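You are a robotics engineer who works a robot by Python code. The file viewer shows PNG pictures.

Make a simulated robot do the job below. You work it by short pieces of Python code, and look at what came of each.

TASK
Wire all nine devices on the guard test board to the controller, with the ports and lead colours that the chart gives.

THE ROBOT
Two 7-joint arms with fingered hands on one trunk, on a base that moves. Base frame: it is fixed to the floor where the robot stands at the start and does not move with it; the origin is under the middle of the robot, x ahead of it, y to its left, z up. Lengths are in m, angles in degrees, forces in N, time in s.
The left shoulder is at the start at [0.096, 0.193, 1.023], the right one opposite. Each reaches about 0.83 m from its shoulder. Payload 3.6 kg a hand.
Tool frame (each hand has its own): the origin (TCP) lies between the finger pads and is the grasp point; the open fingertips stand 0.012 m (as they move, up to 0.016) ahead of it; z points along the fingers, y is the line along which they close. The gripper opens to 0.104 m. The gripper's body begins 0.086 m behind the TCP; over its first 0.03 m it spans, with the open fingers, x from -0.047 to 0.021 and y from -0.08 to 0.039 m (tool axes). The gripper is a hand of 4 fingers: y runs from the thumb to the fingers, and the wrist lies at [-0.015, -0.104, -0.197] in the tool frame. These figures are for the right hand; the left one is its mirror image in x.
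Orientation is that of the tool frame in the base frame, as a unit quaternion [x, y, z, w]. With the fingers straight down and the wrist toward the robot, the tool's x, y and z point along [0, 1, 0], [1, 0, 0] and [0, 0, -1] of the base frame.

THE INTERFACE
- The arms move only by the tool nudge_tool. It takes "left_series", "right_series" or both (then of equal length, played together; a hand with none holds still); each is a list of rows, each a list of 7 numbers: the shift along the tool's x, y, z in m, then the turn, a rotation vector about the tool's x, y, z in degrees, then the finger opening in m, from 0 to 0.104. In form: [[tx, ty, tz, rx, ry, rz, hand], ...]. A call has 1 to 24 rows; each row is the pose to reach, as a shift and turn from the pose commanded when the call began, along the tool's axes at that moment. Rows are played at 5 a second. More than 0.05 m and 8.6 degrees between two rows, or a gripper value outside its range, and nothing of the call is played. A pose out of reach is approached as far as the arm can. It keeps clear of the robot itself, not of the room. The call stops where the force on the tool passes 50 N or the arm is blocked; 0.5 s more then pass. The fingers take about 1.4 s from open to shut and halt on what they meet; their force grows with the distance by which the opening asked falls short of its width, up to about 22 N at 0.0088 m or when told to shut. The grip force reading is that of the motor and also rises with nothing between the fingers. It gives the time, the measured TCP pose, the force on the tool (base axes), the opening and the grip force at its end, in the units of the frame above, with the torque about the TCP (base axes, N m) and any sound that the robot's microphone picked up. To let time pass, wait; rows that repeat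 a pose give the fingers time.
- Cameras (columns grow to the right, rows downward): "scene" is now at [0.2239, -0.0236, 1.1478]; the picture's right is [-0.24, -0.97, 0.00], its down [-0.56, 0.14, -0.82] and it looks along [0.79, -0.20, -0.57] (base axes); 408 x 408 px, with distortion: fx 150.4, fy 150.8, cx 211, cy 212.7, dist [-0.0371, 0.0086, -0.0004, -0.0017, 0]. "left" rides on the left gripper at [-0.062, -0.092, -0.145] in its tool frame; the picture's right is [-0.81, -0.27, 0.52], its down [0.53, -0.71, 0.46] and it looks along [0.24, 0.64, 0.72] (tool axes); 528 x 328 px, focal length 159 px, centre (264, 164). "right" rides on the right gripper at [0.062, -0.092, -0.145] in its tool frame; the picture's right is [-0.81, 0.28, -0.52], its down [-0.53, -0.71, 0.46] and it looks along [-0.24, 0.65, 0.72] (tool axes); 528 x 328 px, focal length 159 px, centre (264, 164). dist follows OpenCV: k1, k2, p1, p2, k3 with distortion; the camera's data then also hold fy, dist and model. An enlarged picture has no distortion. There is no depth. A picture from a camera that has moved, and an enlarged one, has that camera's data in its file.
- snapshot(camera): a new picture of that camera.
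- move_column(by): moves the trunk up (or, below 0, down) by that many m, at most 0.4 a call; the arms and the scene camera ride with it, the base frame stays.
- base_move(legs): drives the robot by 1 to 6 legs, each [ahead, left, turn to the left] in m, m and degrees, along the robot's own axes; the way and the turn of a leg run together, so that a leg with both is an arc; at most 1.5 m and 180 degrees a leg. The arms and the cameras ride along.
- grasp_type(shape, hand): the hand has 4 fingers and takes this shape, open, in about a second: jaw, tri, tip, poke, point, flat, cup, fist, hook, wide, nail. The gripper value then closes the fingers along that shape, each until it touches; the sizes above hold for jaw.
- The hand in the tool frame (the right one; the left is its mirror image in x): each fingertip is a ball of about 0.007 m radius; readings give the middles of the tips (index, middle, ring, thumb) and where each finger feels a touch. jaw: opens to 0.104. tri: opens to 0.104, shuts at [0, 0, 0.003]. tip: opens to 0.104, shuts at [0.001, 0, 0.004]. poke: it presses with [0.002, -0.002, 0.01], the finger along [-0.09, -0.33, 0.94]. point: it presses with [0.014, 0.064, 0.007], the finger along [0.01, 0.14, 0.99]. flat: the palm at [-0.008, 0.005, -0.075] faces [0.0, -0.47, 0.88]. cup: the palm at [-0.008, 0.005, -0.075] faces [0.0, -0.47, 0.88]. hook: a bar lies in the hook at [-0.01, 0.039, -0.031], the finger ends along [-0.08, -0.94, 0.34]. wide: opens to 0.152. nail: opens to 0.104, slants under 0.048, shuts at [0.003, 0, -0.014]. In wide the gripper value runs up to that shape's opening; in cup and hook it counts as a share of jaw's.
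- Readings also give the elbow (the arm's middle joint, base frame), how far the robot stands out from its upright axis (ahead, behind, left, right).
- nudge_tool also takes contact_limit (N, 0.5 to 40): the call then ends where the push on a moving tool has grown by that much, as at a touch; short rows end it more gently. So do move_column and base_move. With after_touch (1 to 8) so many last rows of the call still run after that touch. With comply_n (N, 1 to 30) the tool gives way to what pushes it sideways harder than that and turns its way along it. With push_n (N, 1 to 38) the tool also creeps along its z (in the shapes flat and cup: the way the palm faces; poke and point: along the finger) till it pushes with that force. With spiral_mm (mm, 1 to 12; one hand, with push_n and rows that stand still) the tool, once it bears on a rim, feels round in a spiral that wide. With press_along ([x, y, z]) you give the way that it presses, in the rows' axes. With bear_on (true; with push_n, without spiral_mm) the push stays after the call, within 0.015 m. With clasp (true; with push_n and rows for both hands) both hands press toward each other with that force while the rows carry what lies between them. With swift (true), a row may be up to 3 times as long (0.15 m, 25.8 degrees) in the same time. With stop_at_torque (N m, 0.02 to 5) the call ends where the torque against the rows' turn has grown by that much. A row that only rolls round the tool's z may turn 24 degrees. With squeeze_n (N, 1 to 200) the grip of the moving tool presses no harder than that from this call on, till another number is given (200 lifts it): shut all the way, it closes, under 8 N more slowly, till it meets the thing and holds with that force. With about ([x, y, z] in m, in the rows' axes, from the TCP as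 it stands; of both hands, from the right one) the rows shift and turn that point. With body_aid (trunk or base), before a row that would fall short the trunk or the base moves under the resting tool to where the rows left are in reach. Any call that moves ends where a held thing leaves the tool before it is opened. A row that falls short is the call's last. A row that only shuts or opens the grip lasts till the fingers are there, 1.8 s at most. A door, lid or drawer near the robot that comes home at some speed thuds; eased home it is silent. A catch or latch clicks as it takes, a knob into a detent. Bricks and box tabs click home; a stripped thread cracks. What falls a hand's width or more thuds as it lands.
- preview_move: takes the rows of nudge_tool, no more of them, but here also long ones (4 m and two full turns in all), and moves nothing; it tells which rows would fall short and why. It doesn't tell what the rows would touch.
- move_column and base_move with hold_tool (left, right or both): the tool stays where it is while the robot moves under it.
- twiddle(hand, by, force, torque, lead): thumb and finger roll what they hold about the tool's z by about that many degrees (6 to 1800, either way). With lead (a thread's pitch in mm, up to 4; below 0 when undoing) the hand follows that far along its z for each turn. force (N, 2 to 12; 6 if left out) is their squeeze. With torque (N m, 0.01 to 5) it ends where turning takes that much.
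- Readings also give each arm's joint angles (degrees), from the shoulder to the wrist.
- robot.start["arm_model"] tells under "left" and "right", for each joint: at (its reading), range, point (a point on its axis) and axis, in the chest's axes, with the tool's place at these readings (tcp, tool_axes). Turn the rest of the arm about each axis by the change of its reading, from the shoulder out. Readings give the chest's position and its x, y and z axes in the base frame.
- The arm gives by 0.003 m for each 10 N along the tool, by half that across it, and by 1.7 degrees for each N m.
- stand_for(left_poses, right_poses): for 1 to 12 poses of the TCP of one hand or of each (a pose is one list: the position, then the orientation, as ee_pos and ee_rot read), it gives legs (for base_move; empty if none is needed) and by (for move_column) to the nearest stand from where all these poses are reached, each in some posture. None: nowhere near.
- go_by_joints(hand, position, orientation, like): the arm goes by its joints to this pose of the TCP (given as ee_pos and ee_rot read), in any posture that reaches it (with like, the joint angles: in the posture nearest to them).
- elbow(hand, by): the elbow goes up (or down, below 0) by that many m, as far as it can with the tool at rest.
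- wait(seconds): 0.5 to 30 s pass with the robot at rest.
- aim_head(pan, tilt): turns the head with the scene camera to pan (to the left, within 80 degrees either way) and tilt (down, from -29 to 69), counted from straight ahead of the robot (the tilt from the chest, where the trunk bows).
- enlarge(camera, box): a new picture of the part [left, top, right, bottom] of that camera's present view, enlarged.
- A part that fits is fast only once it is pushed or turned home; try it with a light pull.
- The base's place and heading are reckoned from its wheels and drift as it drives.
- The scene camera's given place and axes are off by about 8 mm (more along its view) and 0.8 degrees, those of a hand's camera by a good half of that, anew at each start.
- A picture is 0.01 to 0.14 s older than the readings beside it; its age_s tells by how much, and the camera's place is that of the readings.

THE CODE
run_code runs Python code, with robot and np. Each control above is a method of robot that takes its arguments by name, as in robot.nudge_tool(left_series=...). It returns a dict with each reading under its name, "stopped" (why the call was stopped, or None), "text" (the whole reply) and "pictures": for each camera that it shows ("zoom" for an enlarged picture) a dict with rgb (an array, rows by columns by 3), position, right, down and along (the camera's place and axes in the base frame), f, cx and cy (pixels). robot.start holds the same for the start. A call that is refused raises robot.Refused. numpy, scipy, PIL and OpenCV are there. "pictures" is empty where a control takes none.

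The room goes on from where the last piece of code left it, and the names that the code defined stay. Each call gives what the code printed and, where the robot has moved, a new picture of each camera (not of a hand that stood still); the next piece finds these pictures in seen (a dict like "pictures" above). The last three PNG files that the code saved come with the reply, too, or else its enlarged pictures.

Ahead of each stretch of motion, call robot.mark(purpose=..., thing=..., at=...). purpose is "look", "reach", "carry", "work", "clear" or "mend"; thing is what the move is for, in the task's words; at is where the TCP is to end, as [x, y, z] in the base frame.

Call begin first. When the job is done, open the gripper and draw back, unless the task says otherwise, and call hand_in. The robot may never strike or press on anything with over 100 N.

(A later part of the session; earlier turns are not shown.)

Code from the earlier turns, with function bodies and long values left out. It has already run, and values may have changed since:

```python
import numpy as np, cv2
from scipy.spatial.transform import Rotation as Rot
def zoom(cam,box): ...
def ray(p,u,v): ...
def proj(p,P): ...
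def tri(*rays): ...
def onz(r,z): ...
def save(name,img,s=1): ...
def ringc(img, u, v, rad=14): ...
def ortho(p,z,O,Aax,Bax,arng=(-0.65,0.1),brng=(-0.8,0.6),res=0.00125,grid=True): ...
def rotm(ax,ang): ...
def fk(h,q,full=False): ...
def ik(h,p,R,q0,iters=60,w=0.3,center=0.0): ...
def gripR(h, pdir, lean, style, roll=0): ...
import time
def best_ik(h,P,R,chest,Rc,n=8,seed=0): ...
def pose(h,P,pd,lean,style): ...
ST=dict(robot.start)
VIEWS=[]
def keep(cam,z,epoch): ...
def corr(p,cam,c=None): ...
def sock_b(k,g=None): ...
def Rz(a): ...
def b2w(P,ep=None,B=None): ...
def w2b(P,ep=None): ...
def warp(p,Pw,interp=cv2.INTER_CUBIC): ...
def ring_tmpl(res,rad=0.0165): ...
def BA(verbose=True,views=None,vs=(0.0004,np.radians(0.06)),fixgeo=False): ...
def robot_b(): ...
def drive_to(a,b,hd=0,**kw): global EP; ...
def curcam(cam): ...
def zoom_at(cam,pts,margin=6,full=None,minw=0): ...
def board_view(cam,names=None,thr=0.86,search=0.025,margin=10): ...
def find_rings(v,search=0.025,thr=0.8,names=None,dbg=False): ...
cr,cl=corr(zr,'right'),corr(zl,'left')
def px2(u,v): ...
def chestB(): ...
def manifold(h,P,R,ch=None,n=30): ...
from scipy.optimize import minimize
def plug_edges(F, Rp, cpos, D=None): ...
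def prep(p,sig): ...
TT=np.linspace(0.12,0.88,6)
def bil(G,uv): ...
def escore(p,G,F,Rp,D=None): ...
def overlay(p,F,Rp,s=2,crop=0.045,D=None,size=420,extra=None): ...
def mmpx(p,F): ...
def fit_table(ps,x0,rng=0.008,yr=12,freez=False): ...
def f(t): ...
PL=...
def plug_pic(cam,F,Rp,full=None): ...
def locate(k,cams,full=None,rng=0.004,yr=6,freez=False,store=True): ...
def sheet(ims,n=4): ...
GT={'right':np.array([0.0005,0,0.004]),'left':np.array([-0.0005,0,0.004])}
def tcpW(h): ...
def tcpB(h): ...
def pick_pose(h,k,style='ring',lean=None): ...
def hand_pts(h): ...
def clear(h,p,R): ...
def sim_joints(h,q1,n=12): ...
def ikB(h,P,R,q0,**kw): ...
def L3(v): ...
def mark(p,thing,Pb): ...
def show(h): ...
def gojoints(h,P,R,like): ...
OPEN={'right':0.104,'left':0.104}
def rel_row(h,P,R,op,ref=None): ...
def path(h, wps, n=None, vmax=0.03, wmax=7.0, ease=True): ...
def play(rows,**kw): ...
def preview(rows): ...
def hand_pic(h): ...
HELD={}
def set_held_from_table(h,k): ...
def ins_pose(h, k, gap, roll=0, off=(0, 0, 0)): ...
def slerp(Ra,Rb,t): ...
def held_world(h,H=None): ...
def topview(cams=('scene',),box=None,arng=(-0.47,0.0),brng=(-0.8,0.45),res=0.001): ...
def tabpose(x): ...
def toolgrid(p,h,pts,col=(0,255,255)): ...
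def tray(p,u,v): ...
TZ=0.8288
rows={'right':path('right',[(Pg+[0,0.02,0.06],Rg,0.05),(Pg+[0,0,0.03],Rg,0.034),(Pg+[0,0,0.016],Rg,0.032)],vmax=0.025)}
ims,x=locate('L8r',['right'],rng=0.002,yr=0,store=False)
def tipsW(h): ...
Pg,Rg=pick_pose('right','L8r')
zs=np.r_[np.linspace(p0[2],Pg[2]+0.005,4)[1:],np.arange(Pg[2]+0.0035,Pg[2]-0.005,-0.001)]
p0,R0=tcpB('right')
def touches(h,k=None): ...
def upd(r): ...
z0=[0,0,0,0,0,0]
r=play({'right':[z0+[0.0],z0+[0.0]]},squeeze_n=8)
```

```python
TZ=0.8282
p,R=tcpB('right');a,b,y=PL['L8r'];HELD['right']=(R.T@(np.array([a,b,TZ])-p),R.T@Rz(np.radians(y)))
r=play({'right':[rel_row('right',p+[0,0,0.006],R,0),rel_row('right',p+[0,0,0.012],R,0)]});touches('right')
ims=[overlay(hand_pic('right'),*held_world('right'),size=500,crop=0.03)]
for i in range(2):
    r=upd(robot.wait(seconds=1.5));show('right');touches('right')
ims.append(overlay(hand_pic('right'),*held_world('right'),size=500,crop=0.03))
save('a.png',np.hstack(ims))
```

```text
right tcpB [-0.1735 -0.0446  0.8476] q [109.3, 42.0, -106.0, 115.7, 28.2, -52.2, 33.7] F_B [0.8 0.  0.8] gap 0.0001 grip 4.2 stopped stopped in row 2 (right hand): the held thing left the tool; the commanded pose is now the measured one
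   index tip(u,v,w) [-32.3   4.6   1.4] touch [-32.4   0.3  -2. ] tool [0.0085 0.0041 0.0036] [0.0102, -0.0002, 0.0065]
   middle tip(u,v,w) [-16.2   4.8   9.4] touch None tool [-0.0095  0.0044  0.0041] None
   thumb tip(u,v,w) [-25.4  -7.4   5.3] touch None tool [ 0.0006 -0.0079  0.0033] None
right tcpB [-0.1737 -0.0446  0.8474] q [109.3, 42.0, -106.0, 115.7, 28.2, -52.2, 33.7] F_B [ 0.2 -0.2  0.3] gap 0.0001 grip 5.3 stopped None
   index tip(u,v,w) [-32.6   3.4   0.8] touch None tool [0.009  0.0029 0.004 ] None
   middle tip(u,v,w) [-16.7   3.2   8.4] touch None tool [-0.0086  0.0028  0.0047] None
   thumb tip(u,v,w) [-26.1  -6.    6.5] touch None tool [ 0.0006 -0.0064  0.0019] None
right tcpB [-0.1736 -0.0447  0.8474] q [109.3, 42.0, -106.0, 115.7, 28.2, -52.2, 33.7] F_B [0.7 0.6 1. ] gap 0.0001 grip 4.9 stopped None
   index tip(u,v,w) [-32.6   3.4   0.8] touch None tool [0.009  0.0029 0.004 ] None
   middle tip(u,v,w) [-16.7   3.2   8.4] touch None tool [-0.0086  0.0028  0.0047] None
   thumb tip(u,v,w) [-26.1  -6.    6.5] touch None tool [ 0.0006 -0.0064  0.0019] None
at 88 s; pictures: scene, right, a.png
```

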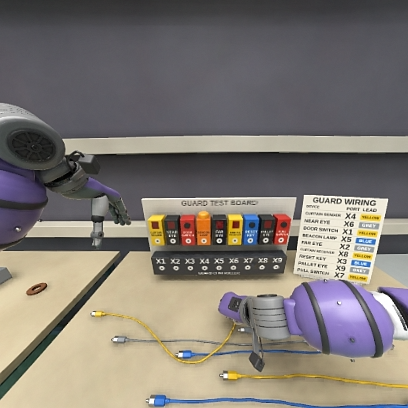

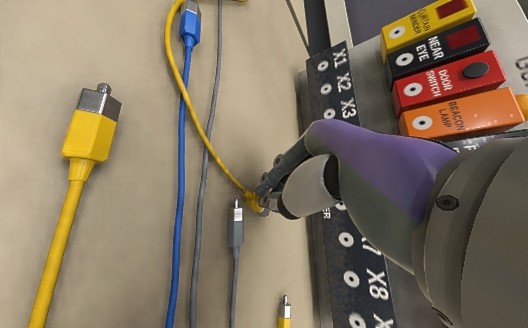

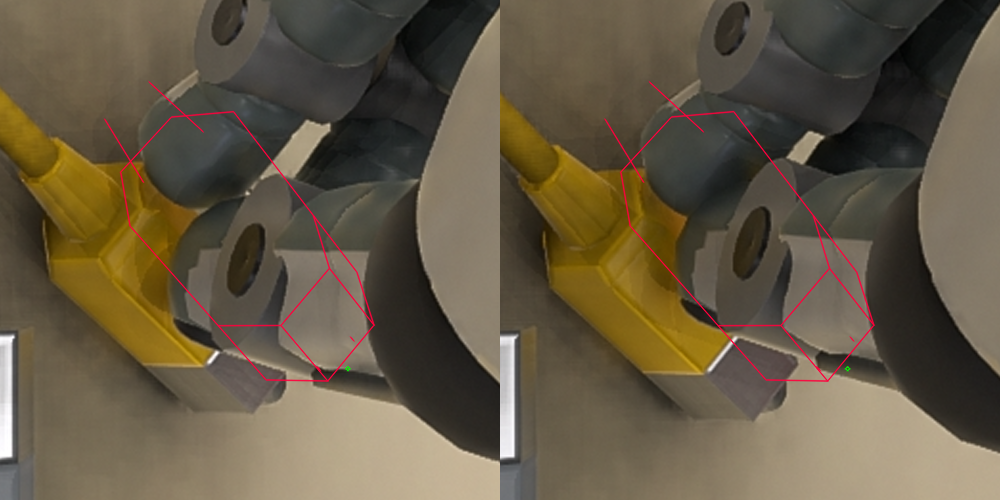

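```python
LEAN=46
p,R=tcpB('right');Pg,Rg=pick_pose('right','L8r')
r=play({'right':path('right',[(p+[0,0,0.02],slerp(R,Rg,0.2),0.02),(p+[0,0,0.045],Rg,0.04)],vmax=0.02)})
r=upd(robot.grasp_type(shape='nail',hand='right'));OPEN['right']=0.104;show('right');print(r['right_fingertips'])
ims,x=locate('L8r',['right'],rng=0.004)
save('a.png',ims[0],2)
```

```text
right tcpB [-0.1723 -0.0467  0.8926] q [110.0, 39.0, -106.9, 124.1, 12.8, -70.6, 34.6] F_B [-0.8  0.2 -0.1] gap 0.0343 grip 0.0 stopped None
right tcpB [-0.1725 -0.0467  0.8924] q [110.0, 39.0, -106.9, 124.1, 12.9, -70.6, 34.6] F_B [ 0.4 -0.1  0.5] gap 0.0977 grip 0.0 stopped None
[[0.0006, 0.0577, 0.0022], [-0.0088, -0.0042, -0.0454], [-0.0254, -0.0067, -0.0548], [-0.0001, -0.059, 0.0022]]
L8r [ -0.1531  -0.0666 -32.806 ] score 0.62 moved [-2.  -7.8]
at 92 s; pictures: scene, right, a.png
```

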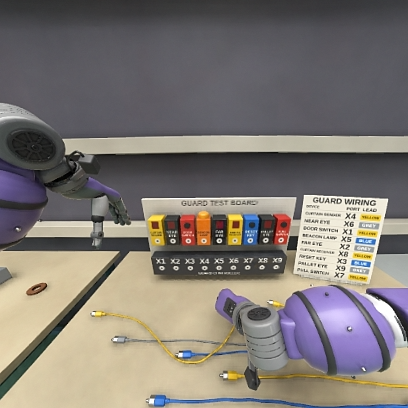

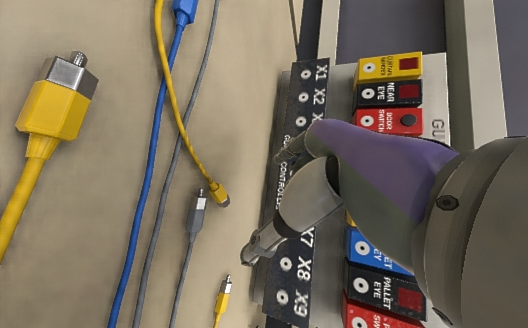

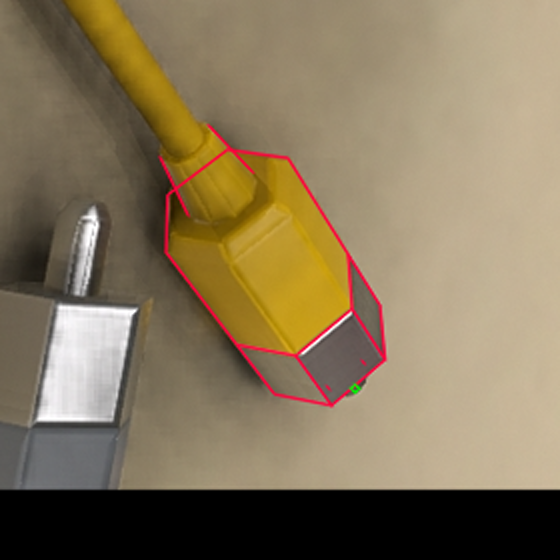

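```python
GT['right']=np.array([0.002,0,-0.008]);GUP=0.0
Pg,Rg=pick_pose('right','L8r');print(Pg)
rows={'right':path('right',[(Pg+[0,0,0.045],Rg,0.045),(Pg+[0,0,0.028],Rg,0.028)],n=5)}
rows['right']+=[rows['right'][-1]]*2
r=play(rows);print(r['right_fingertips']);touches('right','L8r')
save('a.png',overlay(corr(zoom('right',[215,150,325,225]),'right'),*tabpose(PL['L8r']),size=800,crop=0.055,extra=tipsW('right')))
```

```text
[-0.166  -0.0583  0.8241]
right tcpB [-0.168  -0.0561  0.8507] q [105.5, 39.9, -109.3, 119.7, 6.3, -65.4, 36.7] F_B [ 0.2 -0.8 -0.5] gap 0.0302 grip 4.0 stopped None
[[0.0015, 0.0211, -0.014], [-0.0087, -0.0042, -0.0477], [-0.0251, -0.0068, -0.0557], [0.0013, -0.0244, -0.0151]]
   index tip(u,v,w) [-29.2  21.8  31.3] touch None tool [ 0.0015  0.0211 -0.014 ] None
   middle tip(u,v,w) [-46.2  -3.6  62. ] touch None tool [-0.0087 -0.0042 -0.0477] None
   thumb tip(u,v,w) [-29.9 -23.7  32. ] touch None tool [ 0.0013 -0.0244 -0.0151] None
at 96 s; pictures: scene, right, a.png
```

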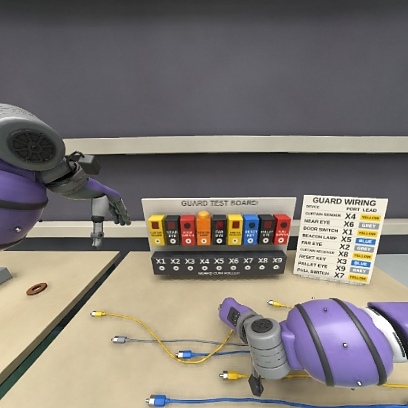

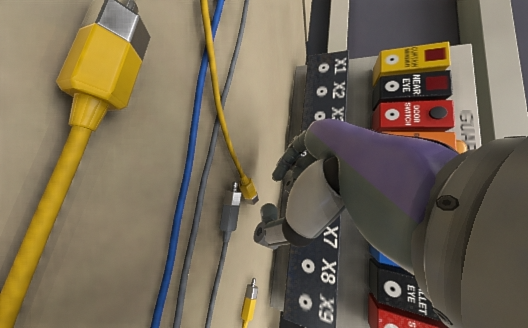

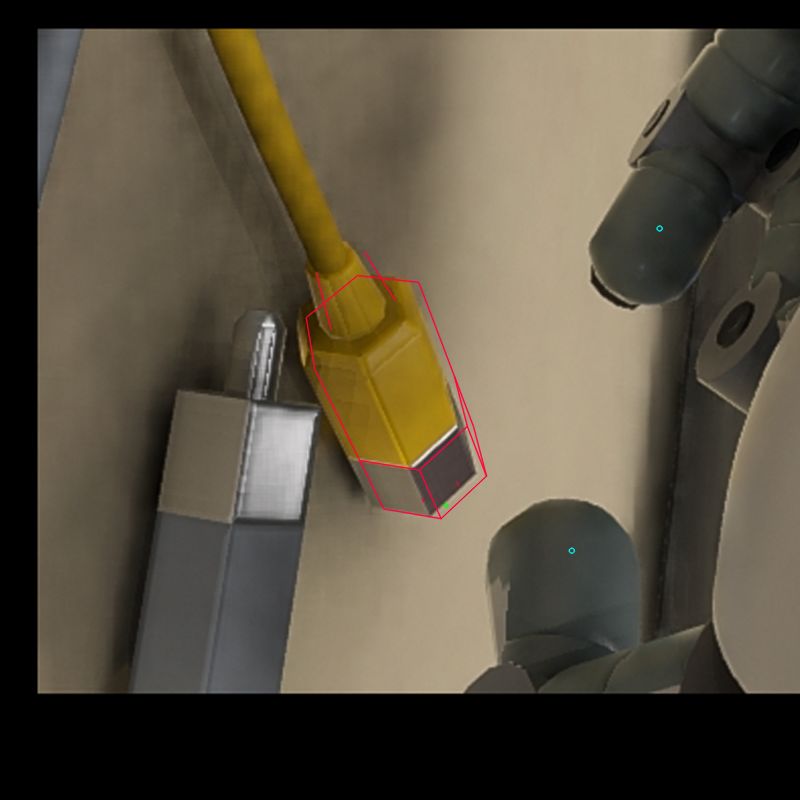

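```python
zr=corr(zoom('right',[225,135,345,255]),'right');save('b.png',toolgrid(zr,'right',ST['right_fingertips']))
P,R=tcpW('right');print(zr['f'],zr['cx'],zr['cy'])
```

```text
434.4 206.6 79.3
at 96 s; pictures: b.png
```

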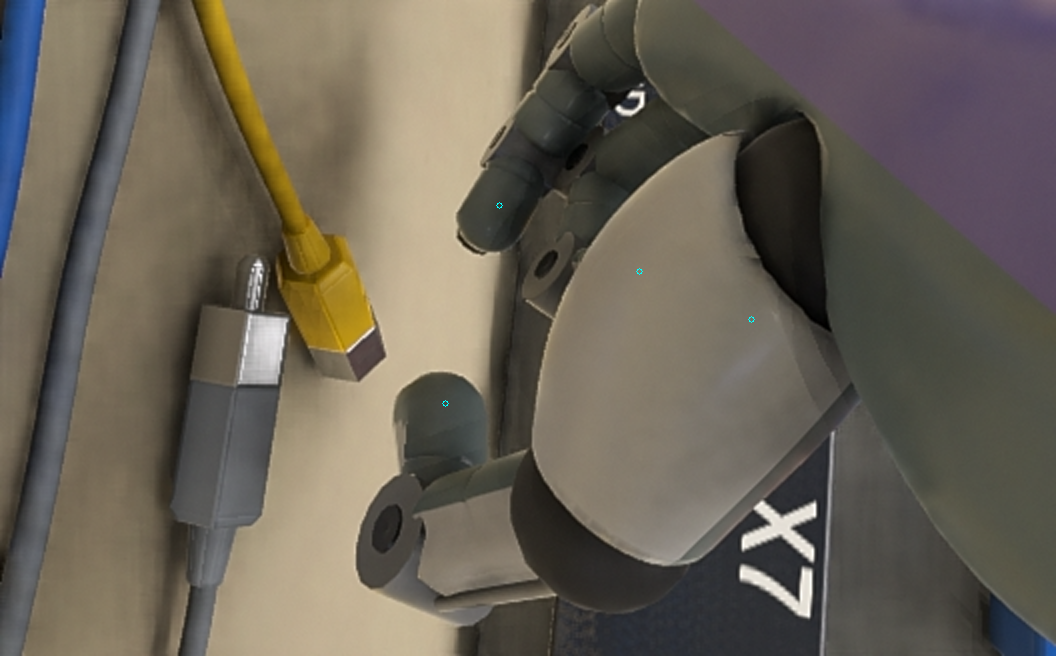

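```python
for nm,uv in [('thumb IP',(387,529)),('idx DIP',(497,143)),('idx PIP',(563,42)),('mid DIP',(546,265)),('mid PIP',(577,157))]:
    o,d=tray(zr,*uv);print(nm,[np.round(o+d*(x-o[0])/d[0],4) for x in ((0.008,0.010,0.012,0.014) if 'mid' not in nm else (0.002,0,-0.002,-0.004))])
```

```text
thumb IP [array([ 0.008 , -0.0498, -0.0216]), array([ 0.01  , -0.0512, -0.0257]), array([ 0.012 , -0.0527, -0.0298]), array([ 0.014 , -0.0541, -0.034 ])]
idx DIP [array([ 0.008 ,  0.0316, -0.0178]), array([ 0.01  ,  0.0273, -0.0221]), array([ 0.012 ,  0.023 , -0.0263]), array([ 0.014 ,  0.0186, -0.0306])]
idx PIP [array([ 0.008 ,  0.0511, -0.0337]), array([ 0.01  ,  0.0461, -0.0374]), array([ 0.012 ,  0.0411, -0.0411]), array([ 0.014 ,  0.036 , -0.0448])]
mid DIP [array([ 0.002 , -0.0051, -0.0373]), array([ 0.    , -0.0024, -0.0341]), array([-0.002 ,  0.0004, -0.0308]), array([-0.004 ,  0.0031, -0.0276])]
mid PIP [array([ 0.002 ,  0.0187, -0.0392]), array([ 0.    ,  0.0222, -0.036 ]), array([-0.002 ,  0.0257, -0.0329]), array([-0.004 ,  0.0292, -0.0297])]
at 96 s; pictures: none, as the robot has not moved
```

```python
LEAN=42;GU=0.022;GUP=0.0;GT['right']=np.array([0.0006,0,0.0032])
Pg,Rg=pick_pose('right','L8r');print(Pg)
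r=play({'right':path('right',[(Pg+[0,0,0.04],Rg,0.03)],n=3)})
r=upd(robot.grasp_type(shape='tip',hand='right'));OPEN['right']=0.104
rows={'right':path('right',[(Pg+[0,0,0.03],Rg,0.045),(Pg+[0,0,0.014],Rg,0.028)],n=6)}
r=play(rows);touches('right','L8r')
ims,x=locate('L8r',['right'],rng=0.002,yr=0)
save('a.png',overlay(hand_pic('right'),*tabpose(PL['L8r']),size=700,extra=tipsW('right')))
```

```text
[-0.173  -0.0538  0.831 ]
right tcpB [-0.1723 -0.0549  0.8703] q [108.7, 41.4, -107.4, 121.9, 14.1, -64.3, 34.5] F_B [-0.2 -0.9  0.3] gap 0.029 grip 0.1 stopped None
right tcpB [-0.1727 -0.054   0.8466] q [106.4, 40.2, -109.2, 119.6, 10.2, -62.9, 37.1] F_B [-0.3 -0.5 -0.2] gap 0.0311 grip 0.0 stopped None
   index tip(u,v,w) [-21.1  22.2  15.3] touch None tool [0.0004 0.0222 0.0039] None
   middle tip(u,v,w) [-49.5  -3.8  59.1] touch None tool [-0.0076 -0.0037 -0.0478] None
   thumb tip(u,v,w) [-21.8 -23.7  15.9] touch None tool [ 0.0005 -0.0237  0.0028] None
L8r [ -0.1541  -0.066  -32.9048] score 0.65 moved [-1.   0.7]
at 100 s; pictures: scene, right, a.png
```

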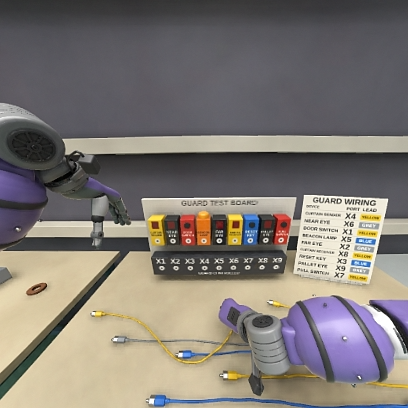

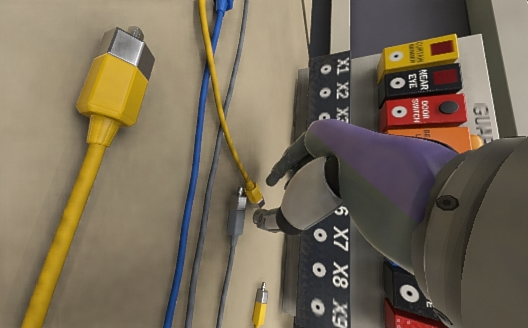

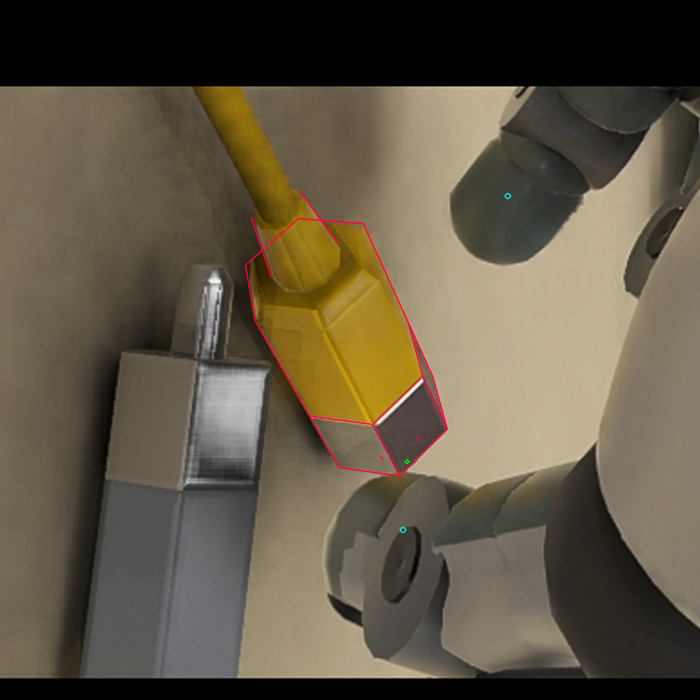

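```python
Pg,Rg=pick_pose('right','L8r');p0,_=tcpB('right');print(Pg)
zs=np.r_[np.linspace(p0[2],Pg[2]+0.003,4)[1:],np.arange(Pg[2]+0.0018,Pg[2]-0.006,-0.001)]
r=play({'right':[rel_row('right',[Pg[0],Pg[1],z],Rg,0.025) for z in zs]},contact_limit=5);touches('right','L8r')
r=play({'right':[z0+[0.0],z0+[0.0]]},squeeze_n=10);touches('right','L8r')
save('a.png',overlay(hand_pic('right'),*tabpose(PL['L8r']),size=700,extra=tipsW('right')))
```

```text
[-0.174  -0.0531  0.831 ]
right tcpB [-0.1746 -0.0526  0.8314] q [103.9, 39.3, -109.4, 118.0, 7.3, -63.1, 37.6] F_B [0.5 0.4 1.9] gap 0.027 grip 0.0 stopped stopped in row 10 (right hand): the force on the tool changed by as much as was asked; the commanded pose now lies on the row's line, as far along as the tool got
   index tip(u,v,w) [-22.2  20.2  -0.1] touch None tool [0.0006 0.0201 0.0039] None
   middle tip(u,v,w) [-50.2  -3.   43.3] touch None tool [-0.0081 -0.0032 -0.047 ] None
   thumb tip(u,v,w) [-22.4 -21.5   1. ] touch [-25.6 -26.   -1.4] tool [ 0.     -0.0216  0.003 ] [0.004, -0.0261, 0.0027]
right tcpB [-0.1738 -0.0522  0.8317] q [103.9, 39.3, -109.3, 118.1, 7.2, -63.1, 37.7] F_B [-0.1  1.2  2.8] gap 0.0112 grip 7.5 stopped None
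   index tip(u,v,w) [-21.2  16.3   0. ] touch [-19.1  14.3  -4.8] tool [0.0003 0.0154 0.0044] [0.002, 0.0134, 0.0094]
   middle tip(u,v,w) [-49.8  -2.3  43.6] touch None tool [-0.0081 -0.0032 -0.047 ] None
   thumb tip(u,v,w) [-22.2 -12.5   1.7] touch [-20.8  -7.2  -0.9] tool [ 0.     -0.0134  0.0025] [0.0007, -0.0081, 0.0054]
at 103 s; pictures: scene, right, a.png
```

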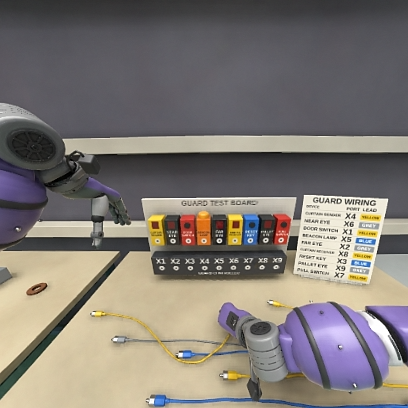

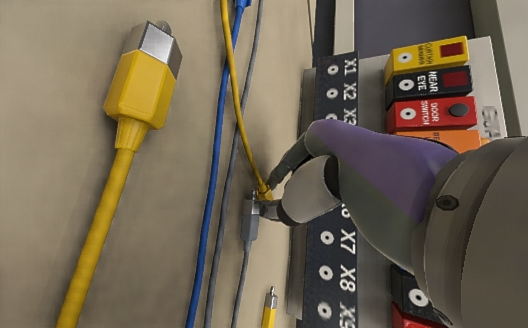

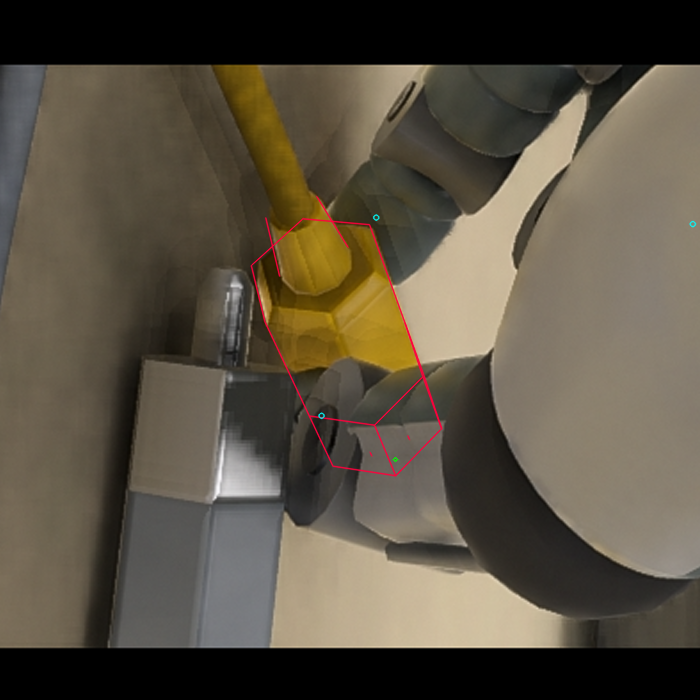

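```python
p,R=tcpB('right');a,b,y=PL['L8r'];HELD['right']=(R.T@(np.array([a,b,TZ])-p),R.T@Rz(np.radians(y)))
r=play({'right':[rel_row('right',p+[0,0,d],R,0) for d in (0.002,0.006,0.012)]});touches('right')
ims=[overlay(hand_pic('right'),*held_world('right'),size=500,crop=0.03)]
for i in range(3):
    r=upd(robot.wait(seconds=1.0));show('right');touches('right');print(r['clock'])
ims.append(overlay(hand_pic('right'),*held_world('right'),size=500,crop=0.03))
save('a.png',np.hstack(ims))
```

```text
right tcpB [-0.1746 -0.0525  0.8433] q [105.1, 39.9, -108.6, 119.5, 9.1, -63.8, 36.7] F_B [-0.5  1.1 -0.1] gap 0.0132 grip 4.3 stopped None
   index tip(u,v,w) [-21.9  14.6   0.3] touch [-21.    9.5  -0.5] tool [0.0006 0.0137 0.0038] [0.0005, 0.0086, 0.005]
   middle tip(u,v,w) [-54.8  -1.7  49.3] touch None tool [-0.0083 -0.0026 -0.0546] None
   thumb tip(u,v,w) [-22.2 -12.5   1.7] touch [-21.1  -7.7  -1.1] tool [ 0.     -0.0134  0.0025] [0.0011, -0.0086, 0.0053]
right tcpB [-0.1745 -0.0525  0.8433] q [105.1, 39.9, -108.6, 119.5, 9.0, -63.8, 36.7] F_B [0.2 0.1 0.3] gap 0.0132 grip 4.3 stopped None
   index tip(u,v,w) [-21.9  14.6   0.3] touch [-21.4   9.9  -0.8] tool [0.0006 0.0137 0.0038] [0.001, 0.009, 0.0049]
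   middle tip(u,v,w) [-55.4  -2.1  50.6] touch None tool [-0.0087 -0.003  -0.056 ] None
   thumb tip(u,v,w) [-22.2 -12.5   1.7] touch [-22.4  -6.9  -1.4] tool [ 0.     -0.0134  0.0025] [0.0022, -0.0078, 0.0046]
105.0
right tcpB [-0.1746 -0.0525  0.8432] q [105.1, 39.9, -108.6, 119.5, 9.0, -63.8, 36.7] F_B [-0.2 -0.2 -0.3] gap 0.0132 grip 4.5 stopped None
   index tip(u,v,w) [-21.9  14.6   0.3] touch [-21.5   9.7  -1.2] tool [0.0006 0.0137 0.0038] [0.0013, 0.0088, 0.0051]
   middle tip(u,v,w) [-55.4  -2.1  50.6] touch None tool [-0.0087 -0.003  -0.056 ] None
   thumb tip(u,v,w) [-22.2 -12.5   1.7] touch [-22.1  -6.8  -1.9] tool [ 0.     -0.0134  0.0025] [0.0023, -0.0077, 0.0052]
106.0
right tcpB [-0.1746 -0.0526  0.8432] q [105.1, 39.9, -108.6, 119.5, 9.0, -63.8, 36.7] F_B [-0.3 -0.6 -0.5] gap 0.0132 grip 4.2 stopped None
   index tip(u,v,w) [-21.9  14.6   0.3] touch [-20.7   9.9  -0.4] tool [0.0006 0.0137 0.0038] [0.0002, 0.009, 0.0051]
   middle tip(u,v,w) [-55.4  -2.1  50.6] touch None tool [-0.0087 -0.003  -0.056 ] None
   thumb tip(u,v,w) [-22.2 -12.5   1.7] touch [-22.   -7.   -1.4] tool [ 0.     -0.0134  0.0025] [0.0019, -0.0079, 0.0049]
107.0
at 107 s; pictures: scene, right, a.png
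```

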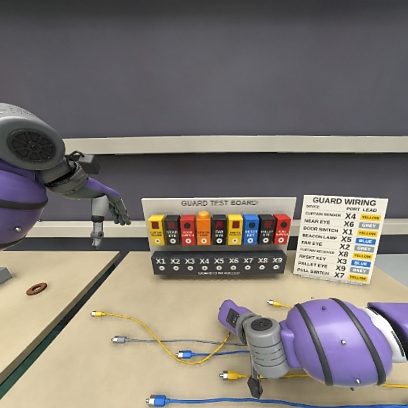

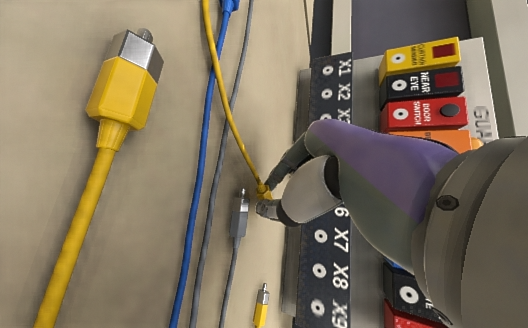

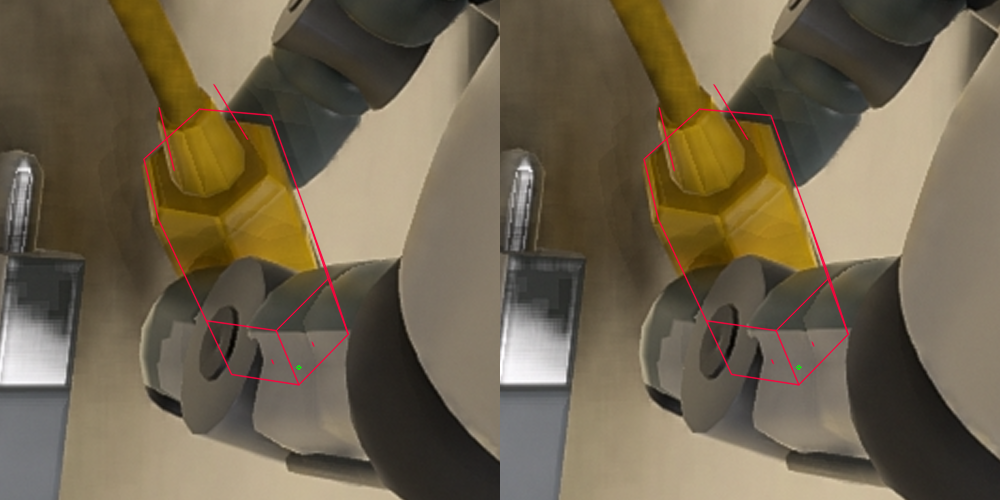

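```python
r=play({'right':[z0+[0.0],z0+[0.0]]},squeeze_n=11);touches('right')
ims=[overlay(hand_pic('right'),*held_world('right'),size=500,crop=0.03)]
r=upd(robot.wait(seconds=2.0));show('right');touches('right')
ims.append(overlay(hand_pic('right'),*held_world('right'),size=500,crop=0.03))
save('a.png',np.hstack(ims))
```

```text
right tcpB [-0.1746 -0.0525  0.8432] q [105.1, 39.9, -108.6, 119.5, 9.0, -63.8, 36.7] F_B [ 0.6 -0.2 -1.1] gap 0.014 grip 4.4 stopped None
   index tip(u,v,w) [-21.9  14.6   0.3] touch [-22.9   9.4  -0.5] tool [0.0006 0.0137 0.0038] [0.0019, 0.0085, 0.0036]
   middle tip(u,v,w) [-55.4  -2.1  50.6] touch None tool [-0.0087 -0.003  -0.056 ] None
   thumb tip(u,v,w) [-22.9 -13.4   1.4] touch [-22.8  -8.2  -1. ] tool [ 0.0007 -0.0143  0.0022] [0.0022, -0.0091, 0.0041]
right tcpB [-0.1746 -0.0525  0.8432] q [105.1, 39.9, -108.6, 119.5, 9.0, -63.8, 36.7] F_B [0.3 0.8 0.1] gap 0.0141 grip 5.3 stopped None
   index tip(u,v,w) [-21.9  14.6   0.3] touch [-22.    8.6  -1.2] tool [0.0006 0.0137 0.0038] [0.0017, 0.0077, 0.0048]
   middle tip(u,v,w) [-55.4  -2.1  50.6] touch None tool [-0.0087 -0.003  -0.056 ] None
   thumb tip(u,v,w) [-22.9 -13.4   1.4] touch [-22.5  -7.7  -2.1] tool [ 0.0007 -0.0143  0.0022] [0.0028, -0.0086, 0.0051]
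at 110 s; pictures: scene, a.png
```

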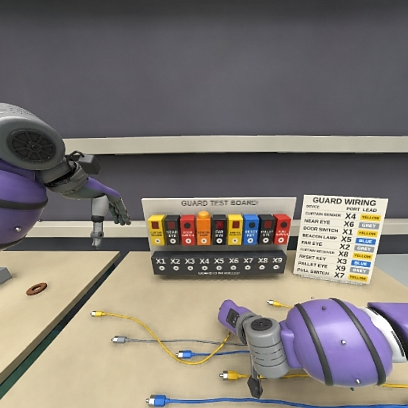

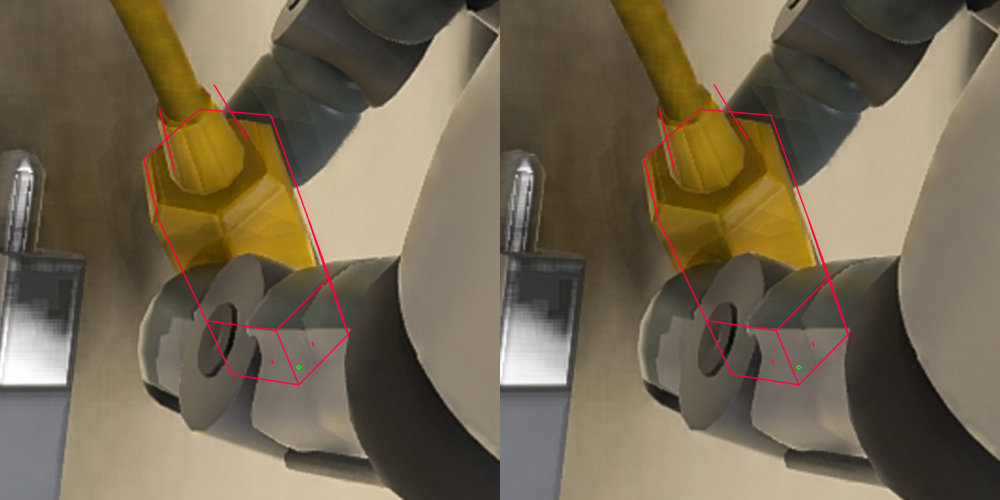

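```python
r=play({'right':[z0+[0.0],z0+[0.0]]},squeeze_n=16);touches('right')
ims=[overlay(hand_pic('right'),*held_world('right'),size=500,crop=0.03)]
r=upd(robot.wait(seconds=2.0));show('right');touches('right')
ims.append(overlay(hand_pic('right'),*held_world('right'),size=500,crop=0.03))
save('a.png',np.hstack(ims))
```

```text
right tcpB [-0.1746 -0.0526  0.8432] q [105.1, 39.9, -108.6, 119.5, 9.0, -63.8, 36.7] F_B [ 0.6 -0.2 -0.3] gap 0.012 grip 7.2 stopped None
   index tip(u,v,w) [-21.4  13.7  -1.1] touch [-21.5  10.   -0.7] tool [0.0012 0.0128 0.0051] [0.001, 0.0091, 0.0048]
   middle tip(u,v,w) [-57.5  -1.2  51.2] touch None tool [-0.0076 -0.0021 -0.0578] None
   thumb tip(u,v,w) [-22.2 -13.    1.5] touch [-22.3  -6.7  -2.2] tool [ 0.0001 -0.0139  0.0027] [0.0027, -0.0076, 0.0053]
right tcpB [-0.1746 -0.0525  0.8432] q [105.1, 39.9, -108.6, 119.5, 9.0, -63.8, 36.7] F_B [-0.1 -0.6 -0.8] gap 0.012 grip 7.5 stopped None
   index tip(u,v,w) [-21.4  13.7  -1.1] touch [-21.4   9.7  -0.2] tool [0.0012 0.0128 0.0051] [0.0006, 0.0088, 0.0044]
   middle tip(u,v,w) [-58.   -0.7  52.1] touch None tool [-0.0078 -0.0016 -0.0588] None
   thumb tip(u,v,w) [-21.9 -11.1   0.8] touch [-21.7  -7.6  -1.1] tool [ 0.0004 -0.012   0.0034] [0.0015, -0.0085, 0.0049]
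at 112 s; pictures: scene, a.png
```

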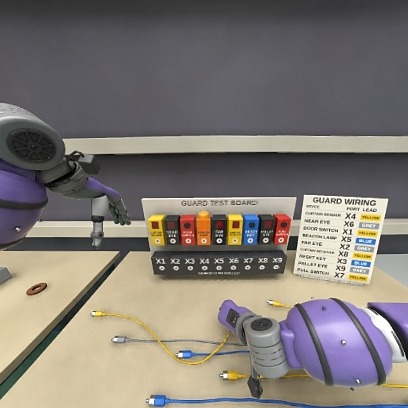

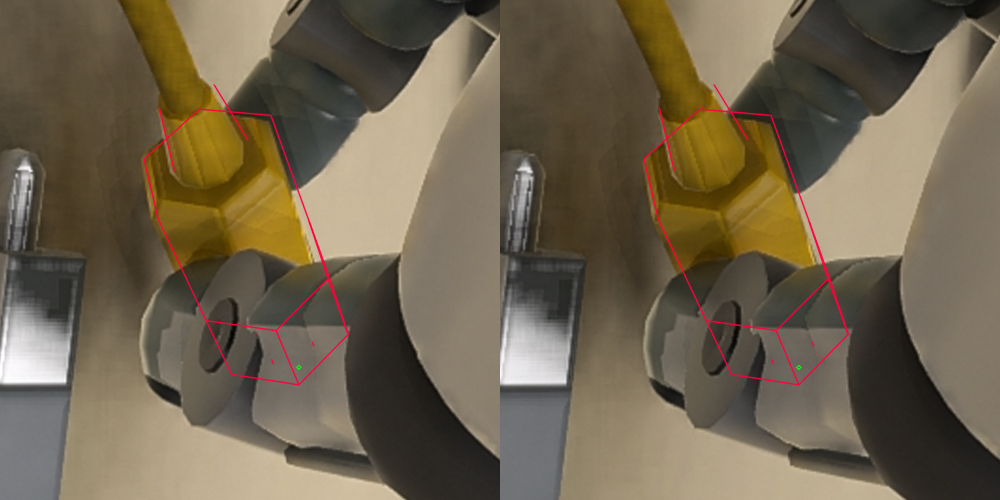

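```python
set_held_from_table.__doc__=None
F,Rp=HELD['right'];HELD['right']=(F+Rp[:,1]*0.001+Rp[:,0]*0.0005,Rp)
p0,R0=tcpB('right');P1,R1=ins_pose('right','X4',0.028)
wps=[(p0+[0.01,0.008,0.03],slerp(R0,R1,0.15),0),(P1+[-0.035,-0.025,0.0],slerp(R0,R1,0.85),0),(P1,R1,0)]
rows={'right':path('right',wps,vmax=0.018,wmax=5)};print(len(rows['right']),preview(rows))
mark('carry','yellow lead to port X4',ins_pose('right','X4',0)[0])
r=play(rows);touches('right')
F,Rp=held_world('right')
ims=[overlay(hand_pic('right'),F,Rp,size=500,crop=0.035)]
for c in ('scene','left'):
    q=plug_pic(c,F,Rp)
    if q is not None: ims.append(overlay(q,F,Rp,size=500,crop=0.06,extra=[b2w(sock_b('X4'))]))
save('a.png',np.hstack(ims))
```

```text
13 every row is in reach
right fingertips at the last pose, as now bent (base frame): [[1.133, 0.148, 0.895], [1.094, 0.15, 0.948], [1.101, 0.144, 0.964], [1.122, 0.125, 0.896]]
right tcpB [-0.051   0.0569  0.8975] q [126.9, 19.6, -125.5, 83.4, 49.7, -9.6, 2.7] F_B [-0.5 -0.4 -0.3] gap 0.012 grip 7.4 stopped None
   index tip(u,v,w) [-21.9  12.7  -1.1] touch [-21.9   8.2  -1.8] tool [0.0012 0.0128 0.0051] [0.0017, 0.0083, 0.0056]
   middle tip(u,v,w) [-58.5  -1.7  52.1] touch None tool [-0.0078 -0.0016 -0.0588] None
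   thumb tip(u,v,w) [-22.4 -12.1   0.8] touch [-22.2  -9.2  -2. ] tool [ 0.0004 -0.012   0.0034] [0.0021, -0.0091, 0.0056]
at 115 s; pictures: scene, right, a.png
```

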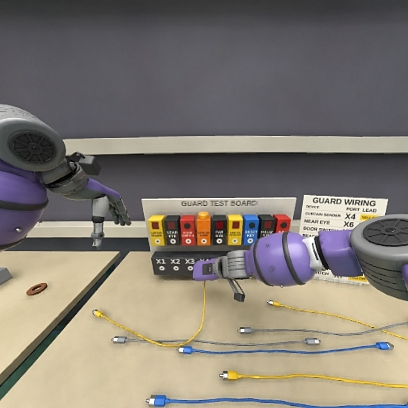

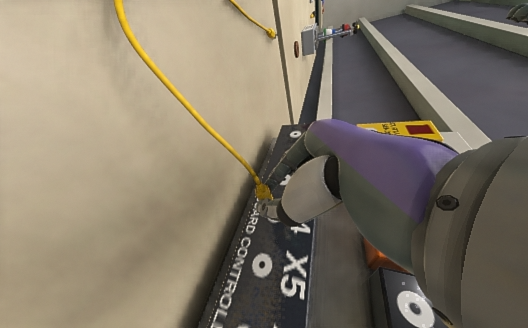

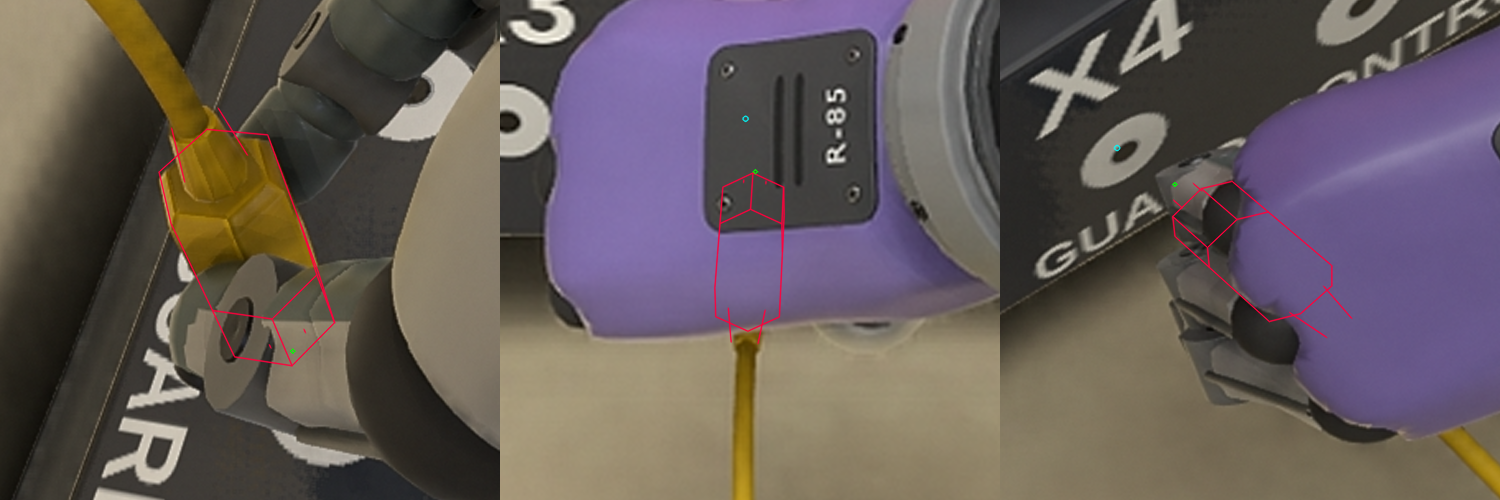

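```python
board_view('right',names=['X1','X2','X5','X6','FE','CR'],search=0.008,margin=25,thr=0.9);board_view('left',search=0.008,thr=0.92);board_view('scene',search=0.008,thr=0.92);BA()
hp=hand_pic('right');F,Rp=held_world('right')
c=proj(hp,F-Rp[:,0]*0.03)[0];print(c,mmpx(hp,F))
x0,y0=int(c[0])-70,int(c[1])-90
save('a.png',hp['rgb'][y0:y0+170,x0:x0+170],6);print(x0,y0)
```

```text
right f 233.1 {'X1': 0.96, 'X5': 0.97} mean off [ 0.  -0.   0.1]
left f 288.0 {'CS': 0.98, 'NE': 0.99, 'DS': 0.99, 'BL': 0.98, 'FE': 0.99, 'CR': 0.98, 'RK': 0.98, 'X1': 0.98, 'X2': 0.98, 'X3': 0.98, 'X4': 0.97, 'X5': 0.96, 'X6': 0.97, 'X7': 0.97, 'X8': 0.97, 'X9': 0.96} mean off [ 0.  -1.1 -1.4]
scene f 414.8 {'CS': 0.97, 'NE': 0.94, 'DS': 0.96, 'BL': 0.98, 'FE': 0.95, 'CR': 0.97, 'RK': 0.94, 'X1': 0.96, 'X2': 0.96} mean off [ 0.1  0.  -0.1]
scene [ 2.7 -4.7 -2.5] [-0.26 -0.04  0.57] sd [0.8 1.1 0.8] [0.07 0.1  0.06]
left [-0.5 -0.8  1.4] [ 0.25 -0.22  0.65] sd [0.9 0.7 0.9] [0.08 0.06 0.08]
right [-4.  -0.1  5.1] [-0.24  0.03 -0.45] sd [0.8 0.5 0.5] [0.08 0.06 0.07]
{'pitch': 0.0599, 'row': 0.1297, 'z': 0.8957, 'dup': -0.0001, 'bup': -0.0} sd [0.09 0.21 0.87 0.15 0.08]
board 0 [1.1529 0.0631] -24.99 sd [1.4 1.4]
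board 1 [1.1472 0.0617] -24.91 sd [0.7 0.5]
  scene 1 18 rms px 0.02 [-0. -0.  0.] [ 0. -0. -0.]
  right 1 4 rms px 0.08 [ 0.2 -0.3 -0. ] [ 0.02  0.02 -0.02]
  right 1 6 rms px 0.08 [ 0.3  0.1 -0.5] [-0.03  0.05  0.01]
  left 1 16 rms px 0.07 [ 0.5  0.2 -0.1] [-0.05  0.02  0.02]
  scene 1 13 rms px 0.02 [ 0.1 -0.   0. ] [ 0.    0.02 -0.  ]
  right 1 2 rms px 0.18 [-0.1 -0.1  0.3] [-0.    0.    0.02]
  left 1 16 rms px 0.06 [-0.5 -0.1 -0. ] [ 0.03 -0.04  0.01]
  scene 1 9 rms px 0.02 [0. 0. 0.] [-0.  0. -0.]
[265.2776 117.5074] 4.346433544575519
195 27
at 115 s; pictures: a.png
```

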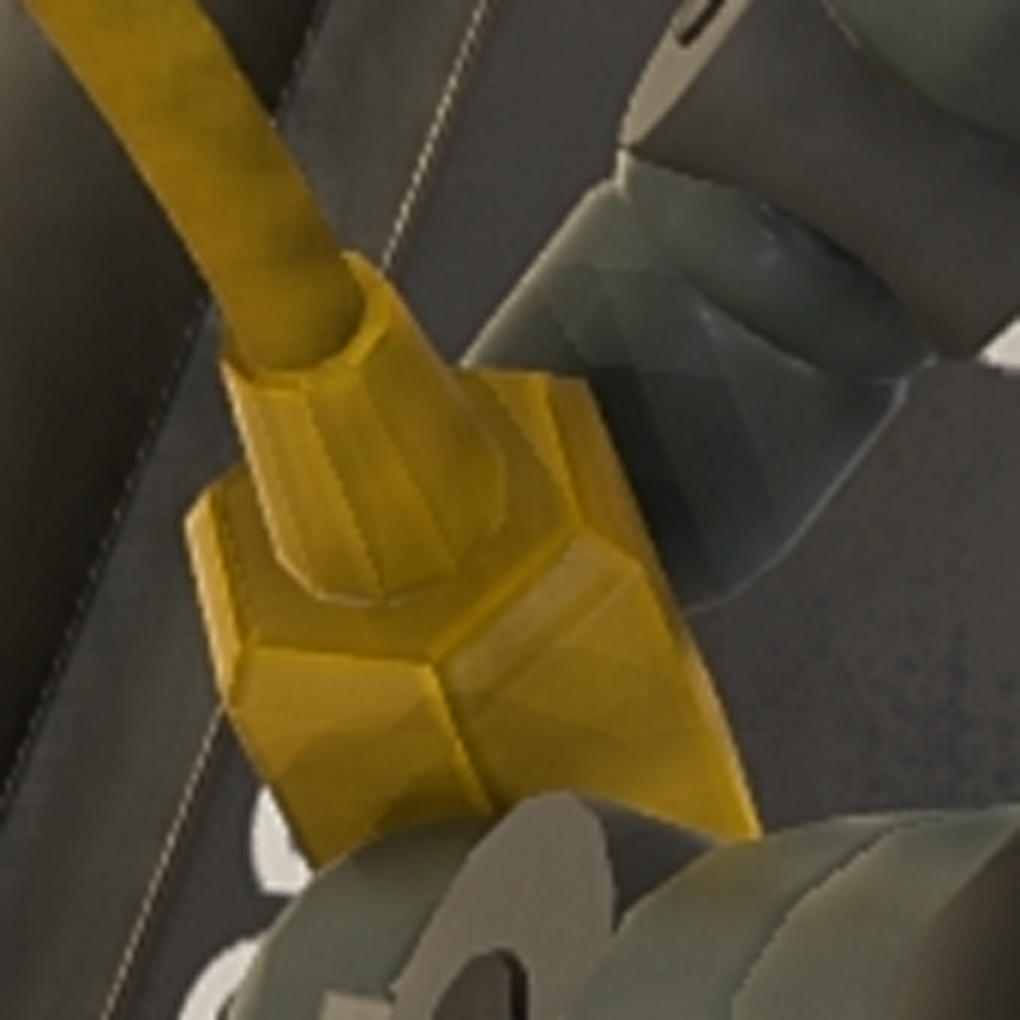

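```python
RD=dict(R=0.0084,L=0.0315,L2=0.034,R2=0.0070,b1=0.0041,b2=0.003,boot=0.044,vis=0.008)
def rear_edges(F,Rp,cpos,D=None,umax=None):
    D=D or RD;c=Rp.T@(cpos-F);U=np.array([1.,0,0])
    an=np.radians(30+60*np.arange(6));E=np.stack([np.zeros(6),np.cos(an),np.sin(an)],1)
    nf=np.radians(60+60*np.arange(6));N=np.stack([np.zeros(6),np.cos(nf),np.sin(nf)],1)
    V=E*D['R']-U*D['L'];V2=E*D['R2']-U*D['L2']
    vis=(N@c)>D['R']*0.866
    Nc=N*(D['L2']-D['L'])-U*(D['R']-D['R2'])*0.866;vc=np.array([Nc[i]@(c-V[i])>0 for i in range(6)])
    S=[];W=[]
    s=np.cross(U,c);s/=np.linalg.norm(s);t=np.cross(s,U)   # t points toward the camera
    for i in range(6):
        j=(i+1)%6;a,b=vis[i-1],vis[i];far=(E[i]+E[j])@t<-1.3
        ln=(0.019 if E[i][2]>0.3 else 0.007) if umax is None else umax
        if a!=b: S+=[(V[i],V[i]+U*ln/2),(V[i]+U*ln/2,V[i]+U*ln)];W+=[ln/0.012]*2
        elif a: S.append((V[i],V[i]+U*0.007));W.append(0.6)
        if not far:
            S.append((V2[i],V2[j]));W.append(1.0 if vc[i] else 1.0)
            if vc[i]: S.append((V[i],V[j]));W.append(0.3 if vis[i] else 1.0)
    for sg in(-1,1):
        a=-U*D['L2']+sg*s*D['b1'];b=-U*D['boot']+sg*s*D['b2'];S+=[(a,(a+b)/2),((a+b)/2,b)];W+=[0.6,1.0]
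    for u,r,w in((D['L2'],D['b1'],0.4),(D['boot'],D['b2'],0.4)):
        th=np.radians(np.linspace(-90,90,5));Pq=-U*u+r*(np.cos(th)[:,None]*t+np.sin(th)[:,None]*s)
        S+=list(zip(Pq[:-1],Pq[1:]));W+=[w]*4
    return F+np.array(S)@Rp.T,np.array(W,float)
def prep2(p,sig):
    lab=cv2.cvtColor(p['rgb'],cv2.COLOR_RGB2LAB).astype(np.float32)
    g=cv2.GaussianBlur(lab,(0,0),sig)
    return np.concatenate([cv2.Sobel(g,cv2.CV_32F,1,0,ksize=3),cv2.Sobel(g,cv2.CV_32F,0,1,ksize=3)],2)*sig/8
def rscore(p,G,F,Rp,D=None,umax=None):
    S,W=rear_edges(F,Rp,p['position'],D,umax);uv=proj(p,S.reshape(-1,3)).reshape(-1,2,2)
    d=uv[:,1]-uv[:,0];n=np.stack([-d[:,1],d[:,0]],1)/(np.linalg.norm(d,axis=1)[:,None]+1e-9)
    g=bil(G,uv[:,:1]+TT[None,:,None]*d[:,None])
    e=np.linalg.norm((g[...,:3]*n[:,None,:1]+g[...,3:]*n[:,None,1:]).mean(1),axis=1)
    return (W*e/(e+6)).sum()/18
def roverlay(p,F,Rp,D=None,size=500,crop=0.02,umax=None):
    c=proj(p,F-Rp[:,0]*0.028)[0];k=crop*p['f']/((F-p['position'])@p['along']);s=size/(2*k)
    M=np.array([[s,0,size/2-s*c[0]],[0,s,size/2-s*c[1]]]);im=cv2.warpAffine(p['rgb'],M,(size,size),flags=cv2.INTER_CUBIC)
    im=np.clip(im*1.4,0,255).astype(np.uint8)
    S,W=rear_edges(F,Rp,p['position'],D,umax);uv=proj(p,S.reshape(-1,3)).reshape(-1,2,2)*s+M[:,2]
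    for a,b in uv: cv2.line(im,tuple(np.int32(a*16)),tuple(np.int32(b*16)),(255,0,60),1,cv2.LINE_AA,4)
    return im
def nm(f,n,step=0.7,**kw): return minimize(f,np.zeros(n),method='Nelder-Mead',options=dict(initial_simplex=np.r_[np.zeros((1,n)),np.eye(n)*step],xatol=0.02,fatol=1e-5,**kw))
cr2,cl2=corr(VIEWS[0]['p'],'scene'),None
# the earlier close picture of the blue plug from behind, with its pose fitted on the front part
xb,s=fit_table([cr],[-0.3496,0.1664,89.2],rng=0.004,yr=0,freez=True);Fb,Rb=tabpose(xb);print(xb,s)
keys=['L','L2','R2','b1','b2','boot']
for sig in (1.5,0.8):
    G=prep2(cr,sig)
    def f(t):
        D=dict(RD);D.update({k:RD[k]+v*1e-3 for k,v in zip(keys,t)});return -rscore(cr,G,Fb,Rb,D,0.02)
    o=nm(f,6,0.4);RD.update({k:RD[k]+v*1e-3 for k,v in zip(keys,o.x)});print({k:round(v,4) for k,v in RD.items()},o.fun)
def fit_hand(h,p=None,store=True,prior=(0.0015,0.0015,0.0015,20,8,5),starts=10):
    p=p or hand_pic(h);P,R=tcpW(h);F0,Rp0=HELD[h];G0=F0-Rp0[:,0]*0.022
    t=ST.get(h+'_touch');pr=np.array(prior)
    def pose(x):
        Rp=Rp0@Rot.from_rotvec(np.radians([0,x[4],x[5]])).as_matrix()@rotm([1,0,0],np.radians(x[3]));return G0+Rp0@x[:3]+Rp[:,0]*0.022,Rp
    def cost(x,G):
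        F,Rp=pose(x);return -rscore(p,G,P+R@F,R@Rp)+0.004*np.sum((x/pr)**2)
    st=np.array([1e-3,1e-3,1e-3,5,3,3]);Gs=[prep2(p,s) for s in (3.0,1.6,0.9)];rs=np.random.RandomState(0);out=[]
    for k in range(starts):
        x=np.zeros(6) if k==0 else rs.randn(6)*pr*0.7
        for G in Gs: o=nm(lambda t:cost(x+t*st,G),6,0.6,maxfev=350);x=x+o.x*st
        out.append((o.fun,x))
    out.sort(key=lambda t:t[0])
    for c,x in out[:3]:
        F,Rp=pose(x);print('   fit %.3f'%-c,'shift',np.round(x[:3]*1e3,1),'roll,pitch,yaw',np.round(x[3:],1),'pin tip moves',np.round(Rp0.T@(F+Rp[:,0]*0.01-F0-Rp0[:,0]*0.01)*1e3,1))
    F,Rp=pose(out[0][1]);im=roverlay(p,P+R@F,R@Rp)
    if store:
        v=np.cross(Rp0[:,2],Rp[:,0]);v/=np.linalg.norm(v);HELD[h]=(F,Rp);
    return im
t=time.time();im=fit_hand('right',hp,store=False);print(time.time()-t)
save('a.png',np.hstack([roverlay(cr,Fb,Rb,umax=0.02),im]))
```

```text
[-0.3513  0.1658 89.4757  0.8308] 0.6958150180217064
{'R': 0.0084, 'L': np.float64(0.0311), 'L2': np.float64(0.0339), 'R2': np.float64(0.0073), 'b1': np.float64(0.0036), 'b2': np.float64(0.0029), 'boot': np.float64(0.0435), 'vis': 0.008} -0.7757086150126278
{'R': 0.0084, 'L': np.float64(0.0312), 'L2': np.float64(0.0339), 'R2': np.float64(0.0072), 'b1': np.float64(0.0041), 'b2': np.float64(0.0028), 'boot': np.float64(0.0435), 'vis': 0.008} -0.6831263058367486
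   fit 0.556 shift [-1.1 -0.9  0.2] roll,pitch,yaw [ 4.7 -0.9  1.3] pin tip moves [-1.1 -0.2  0.7]
   fit 0.556 shift [-1.2 -1.   0.2] roll,pitch,yaw [ 4.5 -0.8  1.4] pin tip moves [-1.2 -0.2  0.6]
   fit 0.556 shift [-1.1 -0.9  0.2] roll,pitch,yaw [ 4.7 -0.8  1.5] pin tip moves [-1.1 -0.1  0.6]
10.524843692779541
at 115 s; pictures: a.png
```

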